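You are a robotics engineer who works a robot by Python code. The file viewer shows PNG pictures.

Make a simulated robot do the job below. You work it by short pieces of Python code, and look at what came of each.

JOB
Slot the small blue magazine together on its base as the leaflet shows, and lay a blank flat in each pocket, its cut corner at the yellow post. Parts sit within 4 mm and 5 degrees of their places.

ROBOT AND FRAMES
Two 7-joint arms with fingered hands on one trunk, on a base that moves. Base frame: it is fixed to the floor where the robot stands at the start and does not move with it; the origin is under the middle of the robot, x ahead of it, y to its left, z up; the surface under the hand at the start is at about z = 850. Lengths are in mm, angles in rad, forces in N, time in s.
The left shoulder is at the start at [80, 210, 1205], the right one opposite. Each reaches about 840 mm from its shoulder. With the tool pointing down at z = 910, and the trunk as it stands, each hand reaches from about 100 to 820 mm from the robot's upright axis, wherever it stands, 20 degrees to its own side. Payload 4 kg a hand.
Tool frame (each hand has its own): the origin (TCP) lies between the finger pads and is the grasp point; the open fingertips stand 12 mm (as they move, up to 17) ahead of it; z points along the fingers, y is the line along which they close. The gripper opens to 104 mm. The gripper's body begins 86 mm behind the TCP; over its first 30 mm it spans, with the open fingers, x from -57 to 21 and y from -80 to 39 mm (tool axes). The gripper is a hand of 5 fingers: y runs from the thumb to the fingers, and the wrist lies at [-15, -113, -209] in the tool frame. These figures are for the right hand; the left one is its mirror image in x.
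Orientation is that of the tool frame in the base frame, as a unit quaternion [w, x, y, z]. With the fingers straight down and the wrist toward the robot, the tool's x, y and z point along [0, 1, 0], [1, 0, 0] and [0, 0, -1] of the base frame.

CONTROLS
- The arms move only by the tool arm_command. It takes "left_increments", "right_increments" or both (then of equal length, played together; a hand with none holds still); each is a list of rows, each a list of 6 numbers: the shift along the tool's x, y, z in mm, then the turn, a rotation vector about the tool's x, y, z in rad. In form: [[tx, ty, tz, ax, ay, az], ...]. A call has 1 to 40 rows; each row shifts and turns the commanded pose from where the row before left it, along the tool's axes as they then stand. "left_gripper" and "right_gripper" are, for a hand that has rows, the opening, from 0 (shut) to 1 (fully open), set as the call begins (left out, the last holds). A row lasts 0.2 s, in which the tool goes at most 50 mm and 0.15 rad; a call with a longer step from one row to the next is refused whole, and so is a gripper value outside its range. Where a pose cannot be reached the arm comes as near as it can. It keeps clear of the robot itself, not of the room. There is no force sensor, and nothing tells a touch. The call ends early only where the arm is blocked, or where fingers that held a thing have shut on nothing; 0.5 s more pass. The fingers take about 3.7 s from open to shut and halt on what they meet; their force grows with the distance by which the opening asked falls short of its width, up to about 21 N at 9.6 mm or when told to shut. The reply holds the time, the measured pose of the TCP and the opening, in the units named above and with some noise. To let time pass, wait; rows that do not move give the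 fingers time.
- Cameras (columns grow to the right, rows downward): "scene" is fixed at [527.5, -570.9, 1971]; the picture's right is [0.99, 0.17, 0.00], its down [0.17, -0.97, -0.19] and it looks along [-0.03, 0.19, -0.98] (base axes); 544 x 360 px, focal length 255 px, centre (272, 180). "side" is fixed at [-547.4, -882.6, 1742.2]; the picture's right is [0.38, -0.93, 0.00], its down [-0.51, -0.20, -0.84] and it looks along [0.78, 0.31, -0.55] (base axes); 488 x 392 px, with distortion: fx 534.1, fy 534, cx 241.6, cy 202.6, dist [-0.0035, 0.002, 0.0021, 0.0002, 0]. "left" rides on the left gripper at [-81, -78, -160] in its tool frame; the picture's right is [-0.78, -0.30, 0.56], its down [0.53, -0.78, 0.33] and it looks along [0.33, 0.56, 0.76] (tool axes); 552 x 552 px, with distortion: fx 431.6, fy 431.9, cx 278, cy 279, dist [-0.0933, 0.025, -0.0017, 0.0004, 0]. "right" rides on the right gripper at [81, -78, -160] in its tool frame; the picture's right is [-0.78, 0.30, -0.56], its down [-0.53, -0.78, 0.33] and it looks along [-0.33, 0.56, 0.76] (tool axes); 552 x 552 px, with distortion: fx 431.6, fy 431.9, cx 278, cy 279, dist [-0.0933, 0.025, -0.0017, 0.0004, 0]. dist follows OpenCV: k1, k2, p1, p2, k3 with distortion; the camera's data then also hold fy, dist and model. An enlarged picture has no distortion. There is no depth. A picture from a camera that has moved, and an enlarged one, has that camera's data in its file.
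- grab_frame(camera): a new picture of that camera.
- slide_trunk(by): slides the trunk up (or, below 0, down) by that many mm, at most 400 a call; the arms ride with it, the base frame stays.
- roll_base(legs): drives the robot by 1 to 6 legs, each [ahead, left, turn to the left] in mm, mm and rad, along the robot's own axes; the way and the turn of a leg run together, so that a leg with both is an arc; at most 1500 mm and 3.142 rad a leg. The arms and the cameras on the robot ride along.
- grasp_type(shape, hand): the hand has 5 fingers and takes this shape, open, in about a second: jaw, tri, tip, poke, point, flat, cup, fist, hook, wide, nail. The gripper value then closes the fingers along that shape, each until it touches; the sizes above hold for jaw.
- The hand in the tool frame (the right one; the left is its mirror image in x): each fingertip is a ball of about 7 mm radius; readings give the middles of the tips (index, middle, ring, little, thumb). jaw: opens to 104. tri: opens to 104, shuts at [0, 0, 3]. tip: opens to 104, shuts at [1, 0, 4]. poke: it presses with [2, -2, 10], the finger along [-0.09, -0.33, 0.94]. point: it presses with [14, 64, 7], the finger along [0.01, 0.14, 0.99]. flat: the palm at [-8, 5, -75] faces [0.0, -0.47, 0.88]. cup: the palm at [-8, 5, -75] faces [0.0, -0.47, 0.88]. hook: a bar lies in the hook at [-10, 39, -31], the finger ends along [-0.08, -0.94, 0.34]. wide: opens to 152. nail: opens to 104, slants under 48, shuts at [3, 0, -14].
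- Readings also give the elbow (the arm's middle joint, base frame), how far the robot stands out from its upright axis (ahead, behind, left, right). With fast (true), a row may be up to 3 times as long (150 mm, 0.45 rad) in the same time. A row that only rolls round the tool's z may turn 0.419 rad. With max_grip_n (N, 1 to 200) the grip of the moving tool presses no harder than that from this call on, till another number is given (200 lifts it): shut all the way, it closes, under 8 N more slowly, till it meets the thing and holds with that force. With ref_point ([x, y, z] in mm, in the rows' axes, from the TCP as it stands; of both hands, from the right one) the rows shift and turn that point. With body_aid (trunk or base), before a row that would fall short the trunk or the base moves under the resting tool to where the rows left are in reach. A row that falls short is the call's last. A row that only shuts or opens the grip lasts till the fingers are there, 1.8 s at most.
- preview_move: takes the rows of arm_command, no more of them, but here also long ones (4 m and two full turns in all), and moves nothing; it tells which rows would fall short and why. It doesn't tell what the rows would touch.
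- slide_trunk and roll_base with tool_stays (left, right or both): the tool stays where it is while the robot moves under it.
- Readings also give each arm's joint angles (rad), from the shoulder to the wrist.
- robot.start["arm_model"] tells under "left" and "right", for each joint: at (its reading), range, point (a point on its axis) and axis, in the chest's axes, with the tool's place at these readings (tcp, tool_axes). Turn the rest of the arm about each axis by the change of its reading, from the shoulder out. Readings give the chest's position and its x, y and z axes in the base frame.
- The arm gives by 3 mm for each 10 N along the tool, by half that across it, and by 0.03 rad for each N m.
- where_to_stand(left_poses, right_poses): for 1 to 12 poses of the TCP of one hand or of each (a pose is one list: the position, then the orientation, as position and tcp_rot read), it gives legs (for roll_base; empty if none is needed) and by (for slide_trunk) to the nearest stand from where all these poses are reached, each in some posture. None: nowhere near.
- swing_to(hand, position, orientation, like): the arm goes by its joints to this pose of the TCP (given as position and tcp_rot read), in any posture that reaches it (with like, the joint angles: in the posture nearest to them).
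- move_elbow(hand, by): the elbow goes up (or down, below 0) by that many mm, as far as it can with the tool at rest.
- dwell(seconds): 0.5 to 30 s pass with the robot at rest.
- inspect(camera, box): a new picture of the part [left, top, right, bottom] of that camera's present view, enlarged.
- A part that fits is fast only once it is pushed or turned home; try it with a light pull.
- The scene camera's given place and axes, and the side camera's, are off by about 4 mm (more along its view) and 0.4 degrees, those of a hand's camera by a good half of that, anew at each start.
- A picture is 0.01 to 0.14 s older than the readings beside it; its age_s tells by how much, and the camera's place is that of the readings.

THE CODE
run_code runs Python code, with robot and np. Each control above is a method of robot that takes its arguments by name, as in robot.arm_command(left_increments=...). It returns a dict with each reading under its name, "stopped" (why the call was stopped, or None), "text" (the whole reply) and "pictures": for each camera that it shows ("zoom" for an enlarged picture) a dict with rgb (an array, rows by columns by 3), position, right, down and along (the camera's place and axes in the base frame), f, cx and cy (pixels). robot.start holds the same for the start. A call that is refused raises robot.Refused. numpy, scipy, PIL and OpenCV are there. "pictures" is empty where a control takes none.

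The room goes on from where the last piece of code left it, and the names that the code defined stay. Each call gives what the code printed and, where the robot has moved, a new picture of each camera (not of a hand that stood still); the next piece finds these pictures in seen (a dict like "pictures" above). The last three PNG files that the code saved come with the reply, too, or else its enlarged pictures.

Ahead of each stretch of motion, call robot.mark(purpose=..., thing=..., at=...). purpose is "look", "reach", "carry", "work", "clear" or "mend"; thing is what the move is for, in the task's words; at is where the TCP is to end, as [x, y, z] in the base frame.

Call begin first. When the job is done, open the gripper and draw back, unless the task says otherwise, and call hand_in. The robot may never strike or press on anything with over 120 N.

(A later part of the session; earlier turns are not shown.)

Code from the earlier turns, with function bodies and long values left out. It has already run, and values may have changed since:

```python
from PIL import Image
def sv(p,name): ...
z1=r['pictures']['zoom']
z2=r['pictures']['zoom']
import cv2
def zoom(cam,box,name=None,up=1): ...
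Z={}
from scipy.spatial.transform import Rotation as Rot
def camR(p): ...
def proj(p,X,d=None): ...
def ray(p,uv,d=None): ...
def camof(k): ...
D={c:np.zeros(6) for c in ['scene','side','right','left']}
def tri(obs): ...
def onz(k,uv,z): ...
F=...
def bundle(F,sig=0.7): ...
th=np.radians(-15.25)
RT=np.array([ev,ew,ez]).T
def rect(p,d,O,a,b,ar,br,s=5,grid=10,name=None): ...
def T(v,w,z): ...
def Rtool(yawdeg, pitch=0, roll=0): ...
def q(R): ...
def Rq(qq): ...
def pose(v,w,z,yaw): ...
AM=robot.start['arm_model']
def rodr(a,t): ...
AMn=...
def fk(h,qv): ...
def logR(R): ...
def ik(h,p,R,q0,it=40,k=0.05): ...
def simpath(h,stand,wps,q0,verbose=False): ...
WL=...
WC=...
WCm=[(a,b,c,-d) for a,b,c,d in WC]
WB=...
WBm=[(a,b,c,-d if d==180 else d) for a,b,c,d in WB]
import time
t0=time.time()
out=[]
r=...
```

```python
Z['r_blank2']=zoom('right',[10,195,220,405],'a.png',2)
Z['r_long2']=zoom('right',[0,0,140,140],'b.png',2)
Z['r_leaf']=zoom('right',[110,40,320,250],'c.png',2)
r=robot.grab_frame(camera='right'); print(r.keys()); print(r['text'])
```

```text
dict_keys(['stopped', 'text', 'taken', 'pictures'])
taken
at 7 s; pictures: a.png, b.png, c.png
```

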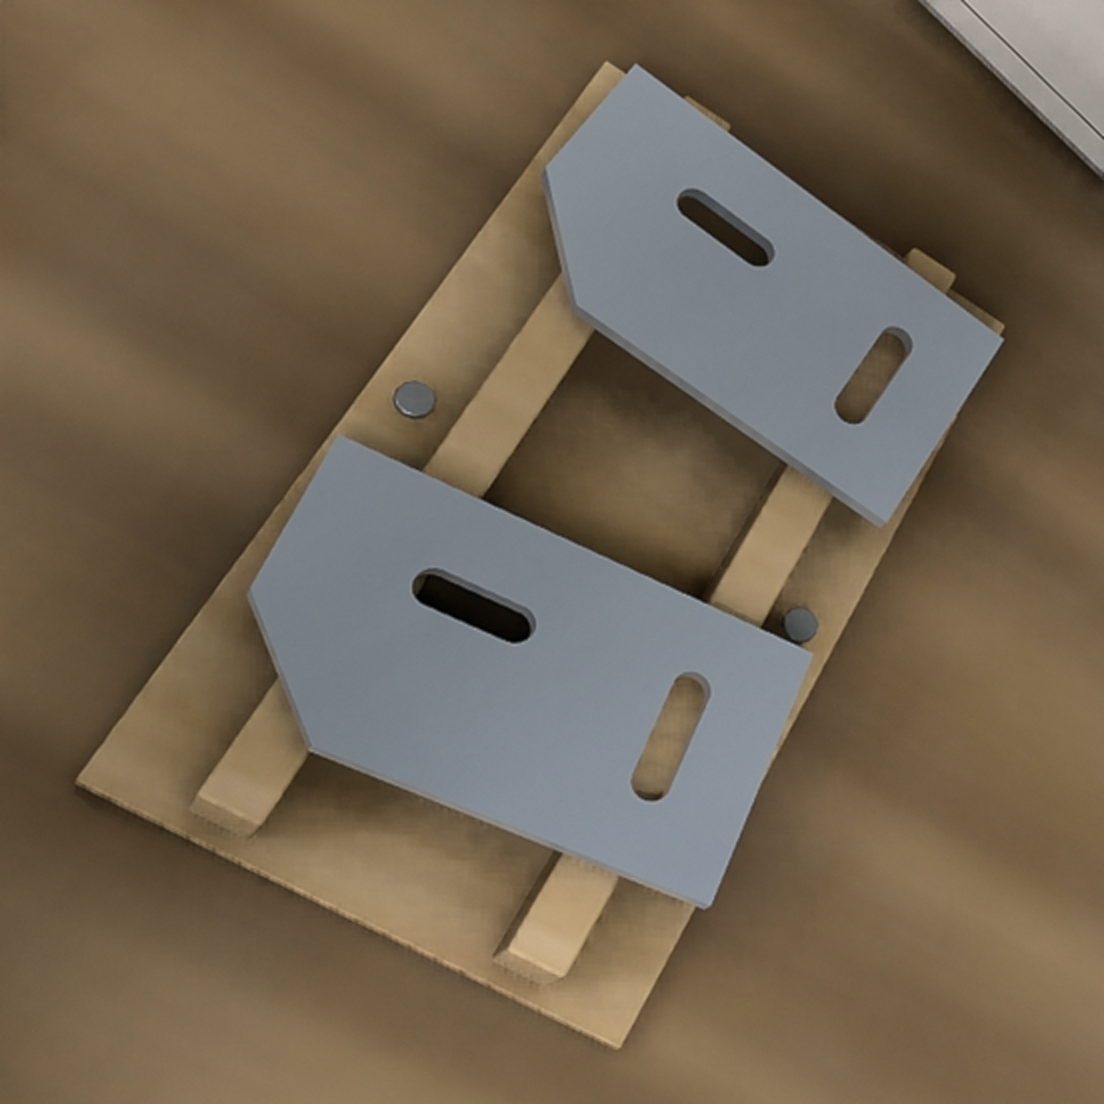

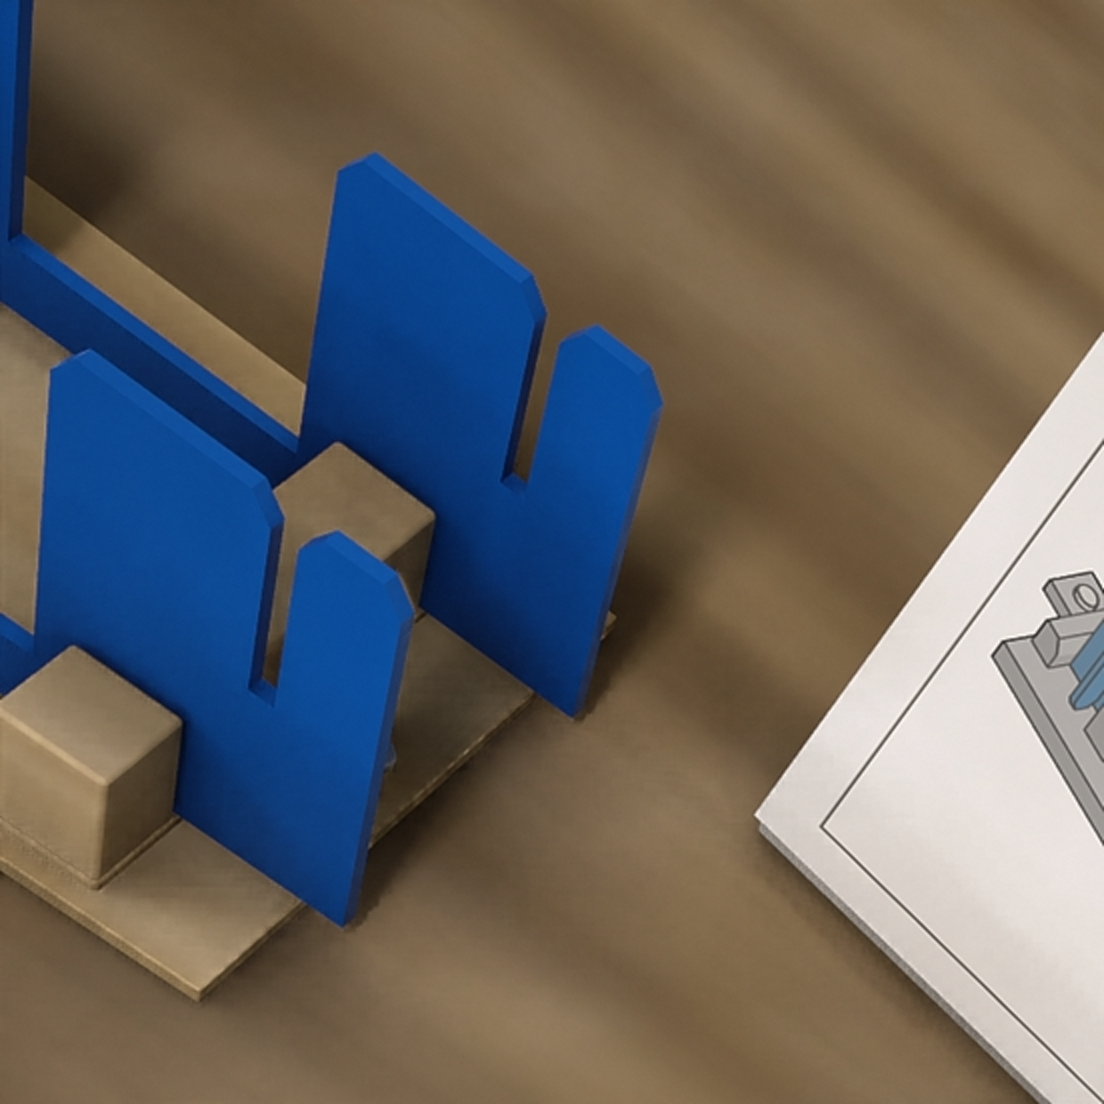

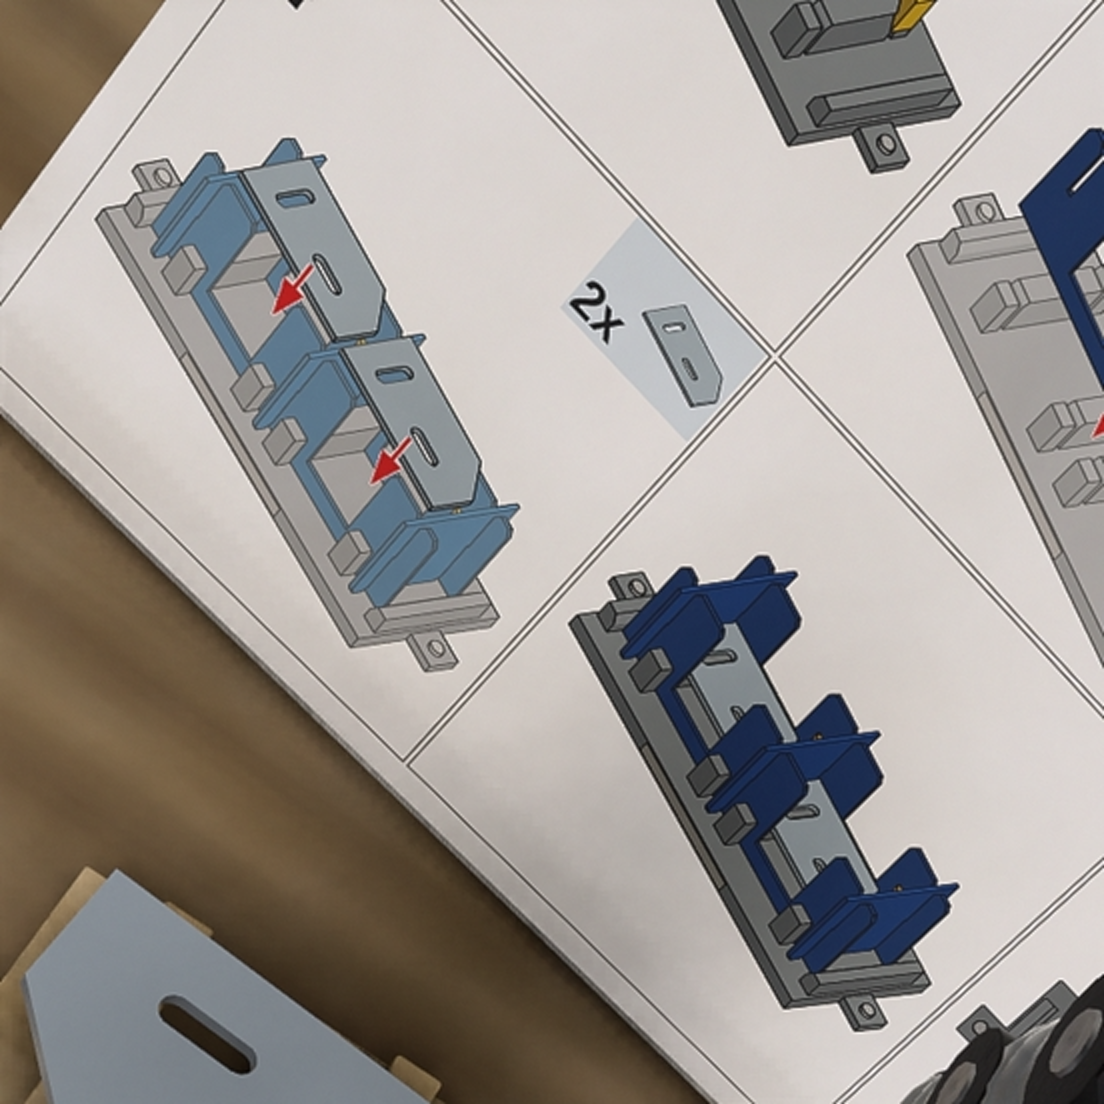

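```python
for n,uv in dict(k1a=(340,434),k1b=(251,590),k1c=(312,747),k1d=(711,904),k1e=(814,654),k2a=(637,64),k2b=(546,167),k2c=(579,303),k2d=(885,520),k2e=(1003,340),ks=(414,398)).items(): F[n]['r_blank2']=uv
for n,uv in dict(L1s3=(274,708),L2s3=(524,498),lr2=(199,992)).items(): F[n]['r_long2']=uv
for n in ['L1m1','L1m2','lb2','L1bot']: F.pop(n,None)
P=bundle(F)
for c in D: print(c,D[c][:3],np.degrees(D[c][3:]))
for n in F: print(n,P[n]@RT,[ (k,np.round(proj(Z[k],P[n],D[camof(k)])[0]*2-uv,1).tolist()) for k,uv in F[n].items()])
robot.mark(purpose='reach',thing='long side plate of the magazine',at=[float(a) for a in T(774,-221,913)])
r=robot.grasp_type(shape='tri',hand='right'); print(r['text']); last=r
```

```text
scene [ 1.12 -2.32  4.87] [-0.07  0.18  0.37]
side [-1.49  1.12 -0.88] [ 0.25 -0.03  0.14]
right [ 1.21 -2.64  1.06] [-0.01  0.22 -0.01]
left [ 0.44  0.83 -0.99] [-0.06 -0.04  0.  ]
y1a [ 589.29 -202.54  907.48] [('sc_base', [-0.3, 0.5]), ('r_base', [-0.2, -0.3]), ('s_base', [0.2, 0.0])]
y1b [ 589.43 -217.72  907.82] [('sc_base', [-0.8, -3.5]), ('r_base', [0.4, -0.6]), ('s_base', [0.5, 0.7])]
y1c [ 573.52 -218.32  908.79] [('sc_base', [-0.6, -3.1]), ('r_base', [0.7, -0.4]), ('s_base', [0.1, 0.7])]
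y2a [ 589.21 -308.21  907.46] [('sc_base', [-1.6, 1.4]), ('r_base', [-1.0, -0.8]), ('s_base', [0.6, -0.1])]
y2b [ 589.14 -323.56  907.66] [('sc_base', [-0.3, -2.2]), ('r_base', [0.7, -0.3]), ('s_base', [0.1, 0.6])]
y2c [ 573.31 -323.7   908.53] [('sc_base', [-0.1, -1.1]), ('r_base', [1.1, -0.2]), ('s_base', [-0.4, 0.6])]
screw [ 560.84 -368.27  861.55] [('sc_base', [1.0, 0.3]), ('r_base', [-0.6, 0.8]), ('s_base', [0.2, -0.6])]
b3a [ 516.3  -230.63  886.89] [('sc_base', [-0.1, -0.3]), ('r_base', [-0.2, -0.0]), ('s_base', [0.5, -0.0])]
b3b [ 516.16 -244.28  886.56] [('sc_base', [-0.8, 1.0]), ('r_base', [0.5, -0.7]), ('s_base', [-0.9, 0.4])]
b4a [ 515.95 -302.58  886.96] [('sc_base', [-0.8, -0.6]), ('r_base', [0.0, -0.4]), ('s_base', [0.4, 0.2])]
b4b [ 515.88 -316.28  886.73] [('sc_base', [-0.7, 0.4]), ('r_base', [0.9, -0.6]), ('s_base', [-1.1, 0.6])]
k1a [ 569.99 -468.15  873.08] [('sc_blank', [1.3, -1.5]), ('r_blank', [-0.8, 0.7]), ('s_blank', [0.6, -0.9]), ('r_blank2', [0.6, 0.3])]
k1b [ 536.11 -471.43  872.43] [('sc_blank', [0.3, -0.1]), ('r_blank', [-2.0, 0.7]), ('s_blank', [0.5, -1.0]), ('r_blank2', [0.7, -0.2])]
k1c [ 516.45 -495.23  872.29] [('sc_blank', [0.8, -1.0]), ('r_blank', [-2.6, 2.6]), ('s_blank', [0.5, -0.7]), ('r_blank2', [1.4, -1.1])]
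k1d [ 524.29 -572.73  872.33] [('sc_blank', [0.2, -0.5]), ('s_blank', [-0.9, 0.4]), ('r_blank2', [1.6, -0.2])]
k1e [ 579.81 -567.29  872.18] [('sc_blank', [-1.2, 0.4]), ('s_blank', [-0.6, 0.6]), ('r_blank2', [0.3, -1.4])]
k2a [ 677.11 -472.39  872.89] [('sc_blank', [0.6, 0.8]), ('r_blank', [-0.2, 1.1]), ('s_blank', [0.3, -0.6]), ('r_blank2', [-1.0, -0.3])]
k2b [ 643.25 -469.86  872.53] [('sc_blank', [-0.7, 1.0]), ('r_blank', [-0.2, -0.7]), ('s_blank', [0.3, -0.3]), ('r_blank2', [-0.4, 0.6])]
k2c [ 619.88 -490.22  872.6 ] [('sc_blank', [1.3, -0.1]), ('r_blank', [0.3, 0.2]), ('s_blank', [0.9, -0.7]), ('r_blank2', [-1.7, 1.2])]
k2d [ 614.5  -567.31  872.45] [('sc_blank', [-0.4, 0.5]), ('s_blank', [-0.9, 0.5]), ('r_blank2', [0.6, -0.8])]
k2e [ 669.72 -571.84  872.56] [('sc_blank', [-0.4, 0.5]), ('s_blank', [-0.7, 0.6]), ('r_blank2', [0.5, -0.9])]
ks [ 590.53 -474.73  857.69] [('sc_blank', [0.8, -0.1]), ('r_blank', [0.2, 0.3]), ('s_blank', [-1.7, 0.2]), ('r_blank2', [0.9, -0.0])]
c1a [539.   114.64 928.56] [('sc_cross', [0.2, -0.8]), ('l_cross', [0.3, -0.2]), ('s_cross', [-0.1, 0.1])]
c1b [539.31  21.58 928.2 ] [('sc_cross', [1.4, -1.4]), ('l_cross', [0.6, -0.2]), ('s_cross', [-0.4, 0.3])]
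c2a [599.01 114.54 928.62] [('sc_cross', [0.2, 0.4]), ('l_cross', [-0.1, 0.4]), ('s_cross', [0.2, -0.2])]
c2b [599.28  21.35 928.41] [('sc_cross', [0.9, 0.7]), ('l_cross', [0.1, 0.4]), ('s_cross', [-0.2, -0.4])]
c3a [658.42 114.26 929.16] [('sc_cross', [0.0, 0.3]), ('l_cross', [-0.1, 0.4]), ('s_cross', [0.3, -0.2])]
c3b [658.48  21.22 928.97] [('sc_cross', [0.1, 1.0]), ('l_cross', [0.0, -0.4]), ('s_cross', [-1.5, 0.1])]
cr1 [516.88 107.54 856.35] [('sc_cross', [-1.1, 0.7]), ('l_cross', [-0.7, 0.2]), ('s_cross', [0.5, -0.1])]
cr2 [516.81  28.   856.91] [('sc_cross', [-1.1, 1.4]), ('l_cross', [-0.2, -0.3]), ('s_cross', [-0.6, -0.2])]
lr1 [ 691.62 -106.18  855.97] [('sc_long', [0.1, -0.6]), ('r_long', [1.0, 0.2]), ('s_long', [-1.0, 0.3])]
lr2 [ 692.5  -335.14  855.47] [('sc_long', [1.6, 0.3]), ('r_long', [1.9, -0.1]), ('s_long', [-0.3, -0.3]), ('r_long2', [-0.6, 0.7])]
L1s2 [ 713.5  -222.48  893.5 ] [('r_long', [-1.0, 0.3]), ('s_long', [0.8, -0.8])]
L1s3 [ 714.51 -328.37  892.75] [('r_long', [1.1, -1.0]), ('s_long', [2.9, -0.0]), ('r_long2', [-1.2, 0.6])]
L2s2 [ 773.65 -222.5   893.85] [('r_long', [0.2, -0.1]), ('s_long', [-0.1, 0.1])]
L2s3 [ 774.9  -328.39  892.8 ] [('r_long', [0.4, -0.1]), ('s_long', [3.5, -0.3]), ('r_long2', [-1.1, 0.3])]
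L2s1 [ 773.76 -116.17  893.97] [('r_long', [-0.0, 0.0]), ('s_long', [0.0, -0.0])]
clock: 8.3
left_position: [550.3, -60.6, 1132.1]
left_tcp_rot: [0.001, 0.707, 0.707, 0.002]
left_opening: 103.6
left_shape: jaw
left_fingertips: [[-5.7, 58.5, 2.6], [11.3, 59.9, 3.9], [28.1, 59.9, -0.5], [42.3, 57.0, -19.1], [0.0, -59.3, 2.1]]
left_joint angles: [-0.161, 0.188, -0.112, 2.231, -0.307, -1.831, 0.374]
left_elbow: [279.3, 53.8, 1104.5]
right_position: [311.5, -672.9, 1133.3]
right_tcp_rot: [-0.002, 0.795, 0.607, 0.0]
right_opening: 102.3
right_shape: tri
right_fingertips: [[7.6, 57.4, 2.9], [-9.4, 58.8, 4.0], [-25.4, -7.5, -50.6], [-37.0, -7.9, -56.3], [0.3, -59.5, 1.9]]
right_joint angles: [1.698, 0.581, -0.745, 1.848, 0.906, -1.709, -0.552]
right_elbow: [66.1, -473.0, 1144.9]
trunk travel left (down, up): [-778.0, 62.0]
robot x, y, heading: [115.4, -114.0, -0.266]
stands out: [481.0, 270.0, 283.0, 551.0]
chest position: [114.4, -115.9, 1402.4]
chest axes: [[0.9649, -0.2626, -0.0014], [0.2626, 0.9649, 0.001], [0.0011, -0.0013, 1.0]]
at 8 s; pictures: scene, side
```

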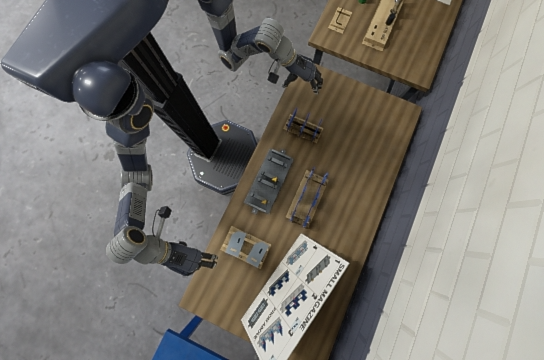

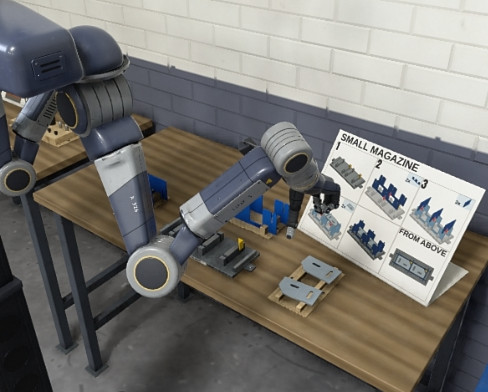

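```python
def tcp(h,r=None):
    r=r or last; return np.array(r[h+'_position'],float),Rq(r[h+'_tcp_rot'])
def tips(h,r=None):
    r=r or last; p,R=tcp(h,r); return p+np.array(r[h+'_fingertips'])@R.T
FULL={c:robot.start['pictures'][c] for c in ('scene','side')}
def zoomat(cam,X,half,name=None):
    p=FULL[cam] if cam in FULL else robot.grab_frame(camera=cam)['pictures'][cam]
    H,W=p['rgb'].shape[:2]; uv=proj(p,X,D[cam])[0]
    if 'dist' in p and p.get('dist') is not None:
        n=(uv-[p['cx'],p['cy']])/p['f']; r2=n@n; uv=n*(1+p['dist'][0]*r2+p['dist'][1]*r2*r2)*p['f']+[p['cx'],p['cy']]
    hx=half; hy=half*H/W
    u=np.clip(uv[0],hx,W-hx); v=np.clip(uv[1],hy,H-hy)
    return zoom(cam,[int(round(u-hx)),int(round(v-hy)),int(round(u+hx)),int(round(v+hy))],name,2)
def up(z,s=2): return cv2.resize(np.asarray(z['rgb']).astype(np.uint8),None,fx=s,fy=s,interpolation=cv2.INTER_CUBIC)
def drawtips(im,z,d,h,s=2,r=None):
    for X in tips(h,r):
        dv=X-z['position']; dv/=np.linalg.norm(dv); a=np.cross(dv,[0.3,0.2,1]); a/=np.linalg.norm(a); b=np.cross(dv,a)
        t=np.linspace(0,2*np.pi,50)[:,None]; uv=proj(z,X+7*(a*np.cos(t)+b*np.sin(t)),d)*s-0.5
        cv2.polylines(im,[np.round(uv*16).astype(np.int32)],True,(255,0,0),1,cv2.LINE_AA,4)
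    return im
pR,RR=tcp('right')
Z['s_h1']=zoomat('side',pR+[0,0,30],41); Z['sc_h1']=zoomat('scene',pR,45); Z['r_h1']=zoom('right',[130,190,490,550])
for k,n in (('s_h1','a'),('sc_h1','b'),('r_h1','c')):
    im=up(Z[k]); im=(255*(im/255.)**0.7).astype(np.uint8)
    Image.fromarray(drawtips(im,Z[k],D[camof(k)],'right')).save(n+'.png')
R_h1=last
```

```text
at 8 s; pictures: a.png, b.png, c.png
```

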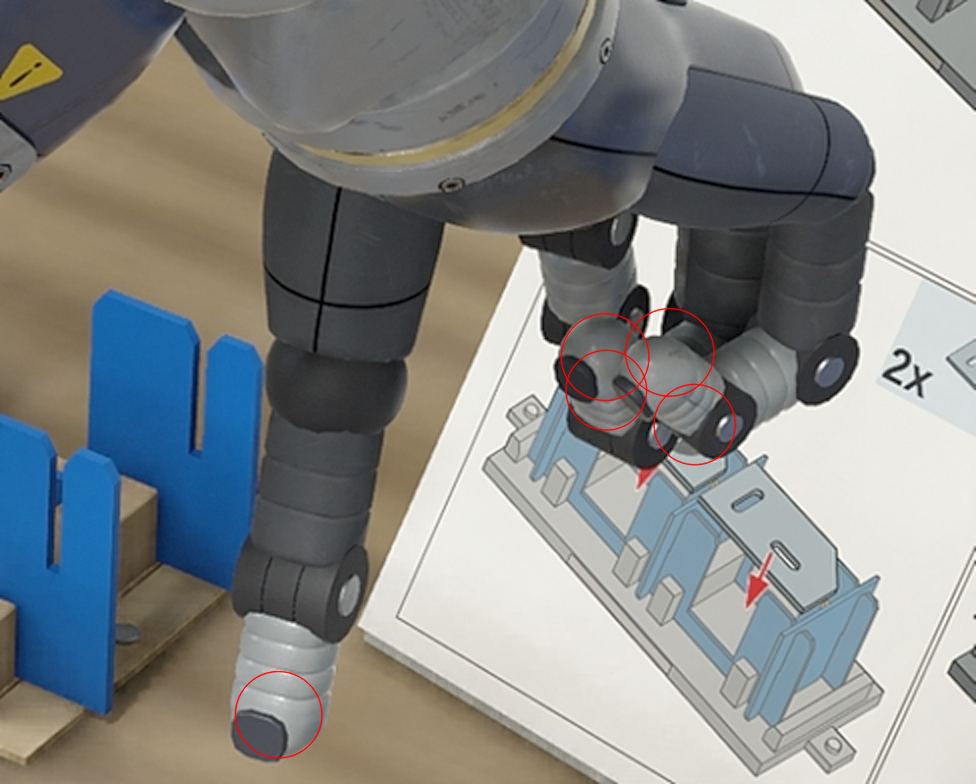

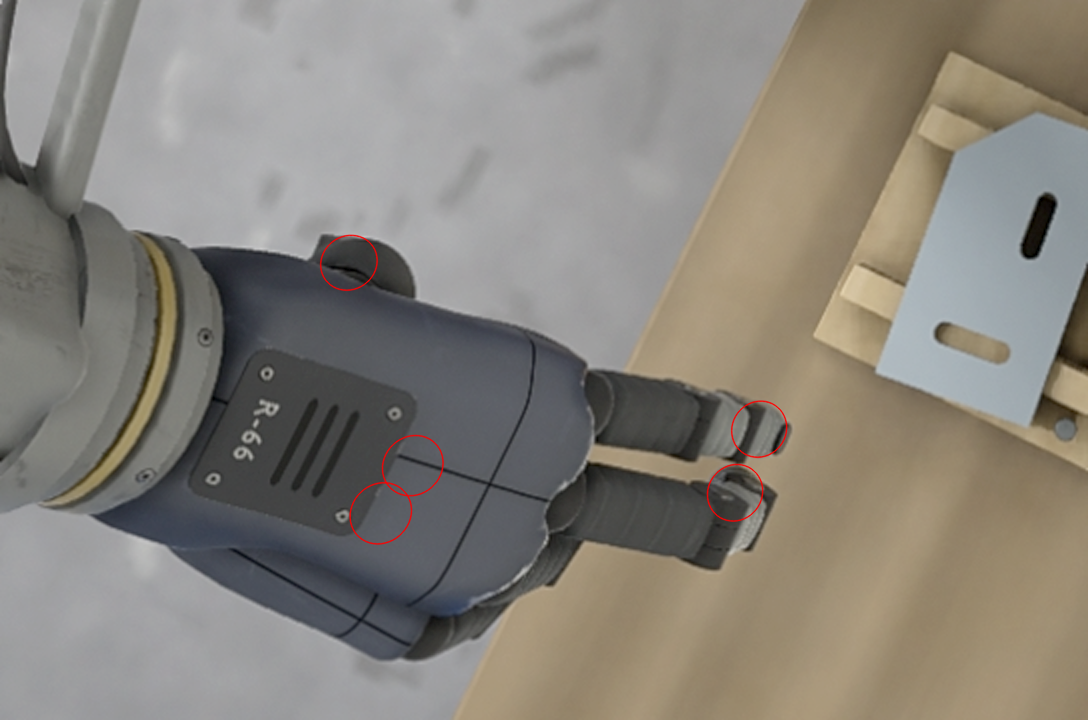

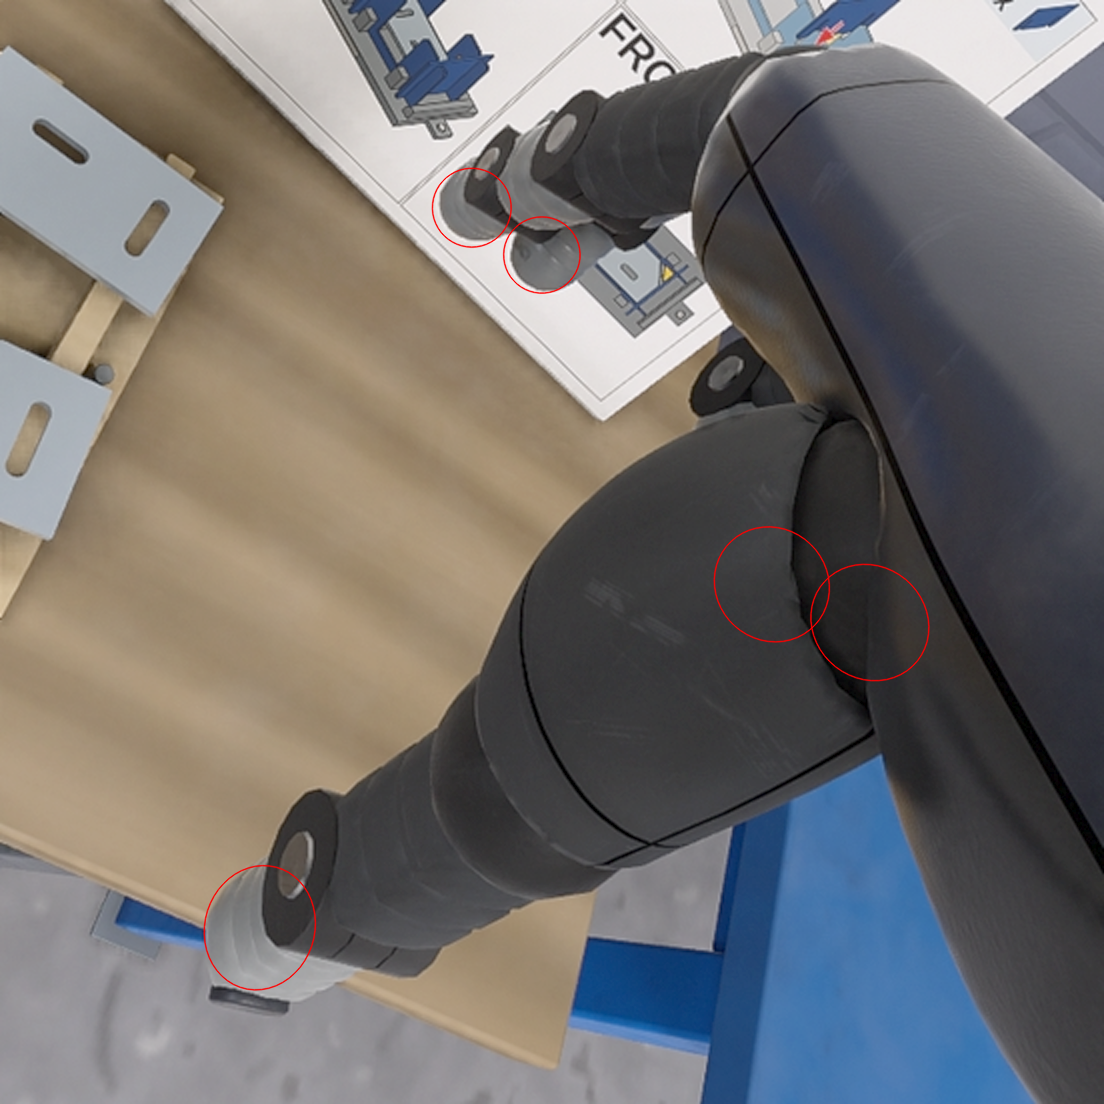

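```python
from scipy.spatial.transform import Slerp
def plan(p0,R0,wps,step=38,rstep=0.13,rad=35,acc=14,endstep=None):
    # wps: list of (p,R). rounded corners, eased speed
    Ps=[np.array(p0,float)]+[np.array(w[0],float) for w in wps]; Rs=[R0]+[w[1] for w in wps]
    L=[max(np.linalg.norm(Ps[i+1]-Ps[i]),np.linalg.norm(logR(Rs[i].T@Rs[i+1]))*step/rstep,1e-3) for i in range(len(wps))]
    S=np.r_[0,np.cumsum(L)]; sl=Slerp(S,Rot.from_matrix(np.array(Rs))); PA=np.array(Ps)
    lin=lambda s:np.array([np.interp(s,S,PA[:,k]) for k in range(3)])
    def pos(s):
        for i in range(1,len(S)-1):
            r=min(rad,L[i-1]/2,L[i]/2)
            if abs(s-S[i])<r:
                t=(s-S[i]+r)/(2*r); return (1-t)**2*lin(S[i]-r)+2*t*(1-t)*PA[i]+t*t*lin(S[i]+r)
        return lin(s)
    n=1
    while True:
        v=np.array([min(step,acc*(i+1),(endstep or acc*.7)+acc*.7*(n-1-i)) for i in range(n)])
        if v.sum()>=S[-1]: break
        n+=1
    ss=np.minimum(np.cumsum(v)*S[-1]/v.sum(),S[-1])
    return [(pos(s),sl(s).as_matrix()) for s in ss]
def torows(p0,R0,tr):
    rows=[];p,R=p0,R0
    for p1,R1 in tr:
        rows.append([float(a) for a in np.r_[R.T@(p1-p),logR(R.T@R1)]]); p,R=p1,R1
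    return rows
def ypr(R):
    # yaw rel. table, and tilt about tool x,y (deg)
    y=RT.T@R[:,1]; yaw=np.degrees(np.arctan2(y[1],y[0])); e=np.degrees(logR(Rtool(yaw).T@R)); return np.array([yaw,e[0],e[1]])
def rep(h):
    p,R=tcp(h); print(h,'t',last['clock'],'vwz',p@RT,'ypr',ypr(R),'open',last[h+'_opening'],'stopped',last['stopped'],'\n  q',last[h+'_joint angles'],'tips',last[h+'_fingertips'])
NM=[0]
def send(h,rows,grip=None,**kw):
    global last
    a={h+'_increments':rows}
    if grip is not None: a[h+'_gripper']=float(grip)
    last=robot.arm_command(**a,**kw); NM[0]+=1; rep(h)
    if last['stopped']: print(last['text'])
    return last
def move(h,wps,grip=None,kw={},pre=True,**pk):
    p0,R0=tcp(h); rows=torows(p0,R0,plan(p0,R0,wps,**pk))
    assert len(rows)<=40,len(rows)
    if pre:
        t=robot.preview_move(**{h+'_increments':rows})['text']; print(len(rows),'rows; preview:',t)
        if pre=='only': return
    return send(h,rows,grip,**kw)
def mark(pu,thing,p): robot.mark(purpose=pu,thing=thing,at=[float(a) for a in p])
print('leaflet corners',[tri({'sc_lf':a,'s_lf':b})@RT for a,b in (((820,202),(330,40)),((564,46),(158,444)))] if not Z.update(sc_lf=z2,s_lf=z1) else '')
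W1=[(T(755,-230,1000),Rtool(0)),(T(775.5,-216,950),Rtool(0))]
move('right',W1,pre='only')
```

```text
leaflet corners [array([ 926.92, -398.64, 1117.13]), array([ 780.49, -371.24,  859.13])]
16 rows; preview: every row is in reach
right fingertips at the last pose, as now bent (base frame): [[748.0, -419.0, 948.0], [745.0, -435.0, 947.0], [676.0, -433.0, 1002.0], [673.0, -445.0, 1007.0], [633.0, -396.0, 948.0]]
at 8 s; pictures: scene, side
```

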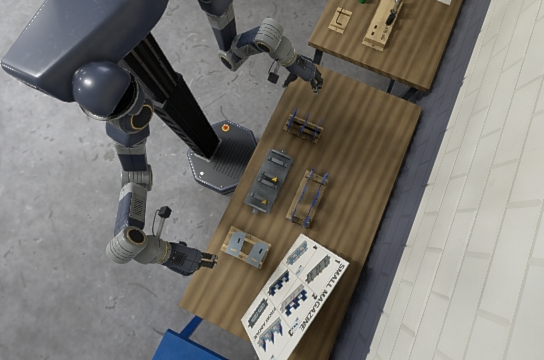

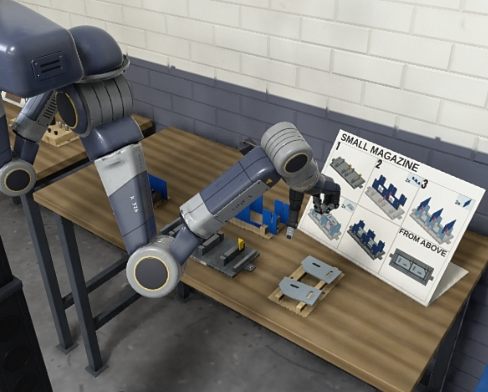

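```python
mark('reach','first long plate',T(775.5,-216,917))
move('right',W1,grip=0.3,pre=False)
pR,RR=tcp('right')
Z['r_g1']=zoom('right',[0,0,552,552],'a.png',2)
Z['s_g1']=zoomat('side',T(745,-221,910),48,'b.png'); Z['sc_g1']=zoomat('scene',T(745,-221,900),54,'c.png')
R_g1=last
```

```text
right t 12.6 vwz [ 774.75 -214.68  952.  ] ypr [-0.02  0.18  0.14] open 32.5 stopped None 
  q [0.328, 0.712, -0.949, 1.016, 0.237, -0.923, 0.559] tips [[8.9, 23.9, 4.1], [-8.7, 22.9, 3.8], [-25.1, -6.8, -54.8], [-35.5, -8.6, -62.3], [-0.4, -23.8, 3.2]]
at 13 s; pictures: scene, right, side, a.png, b.png, c.png
```

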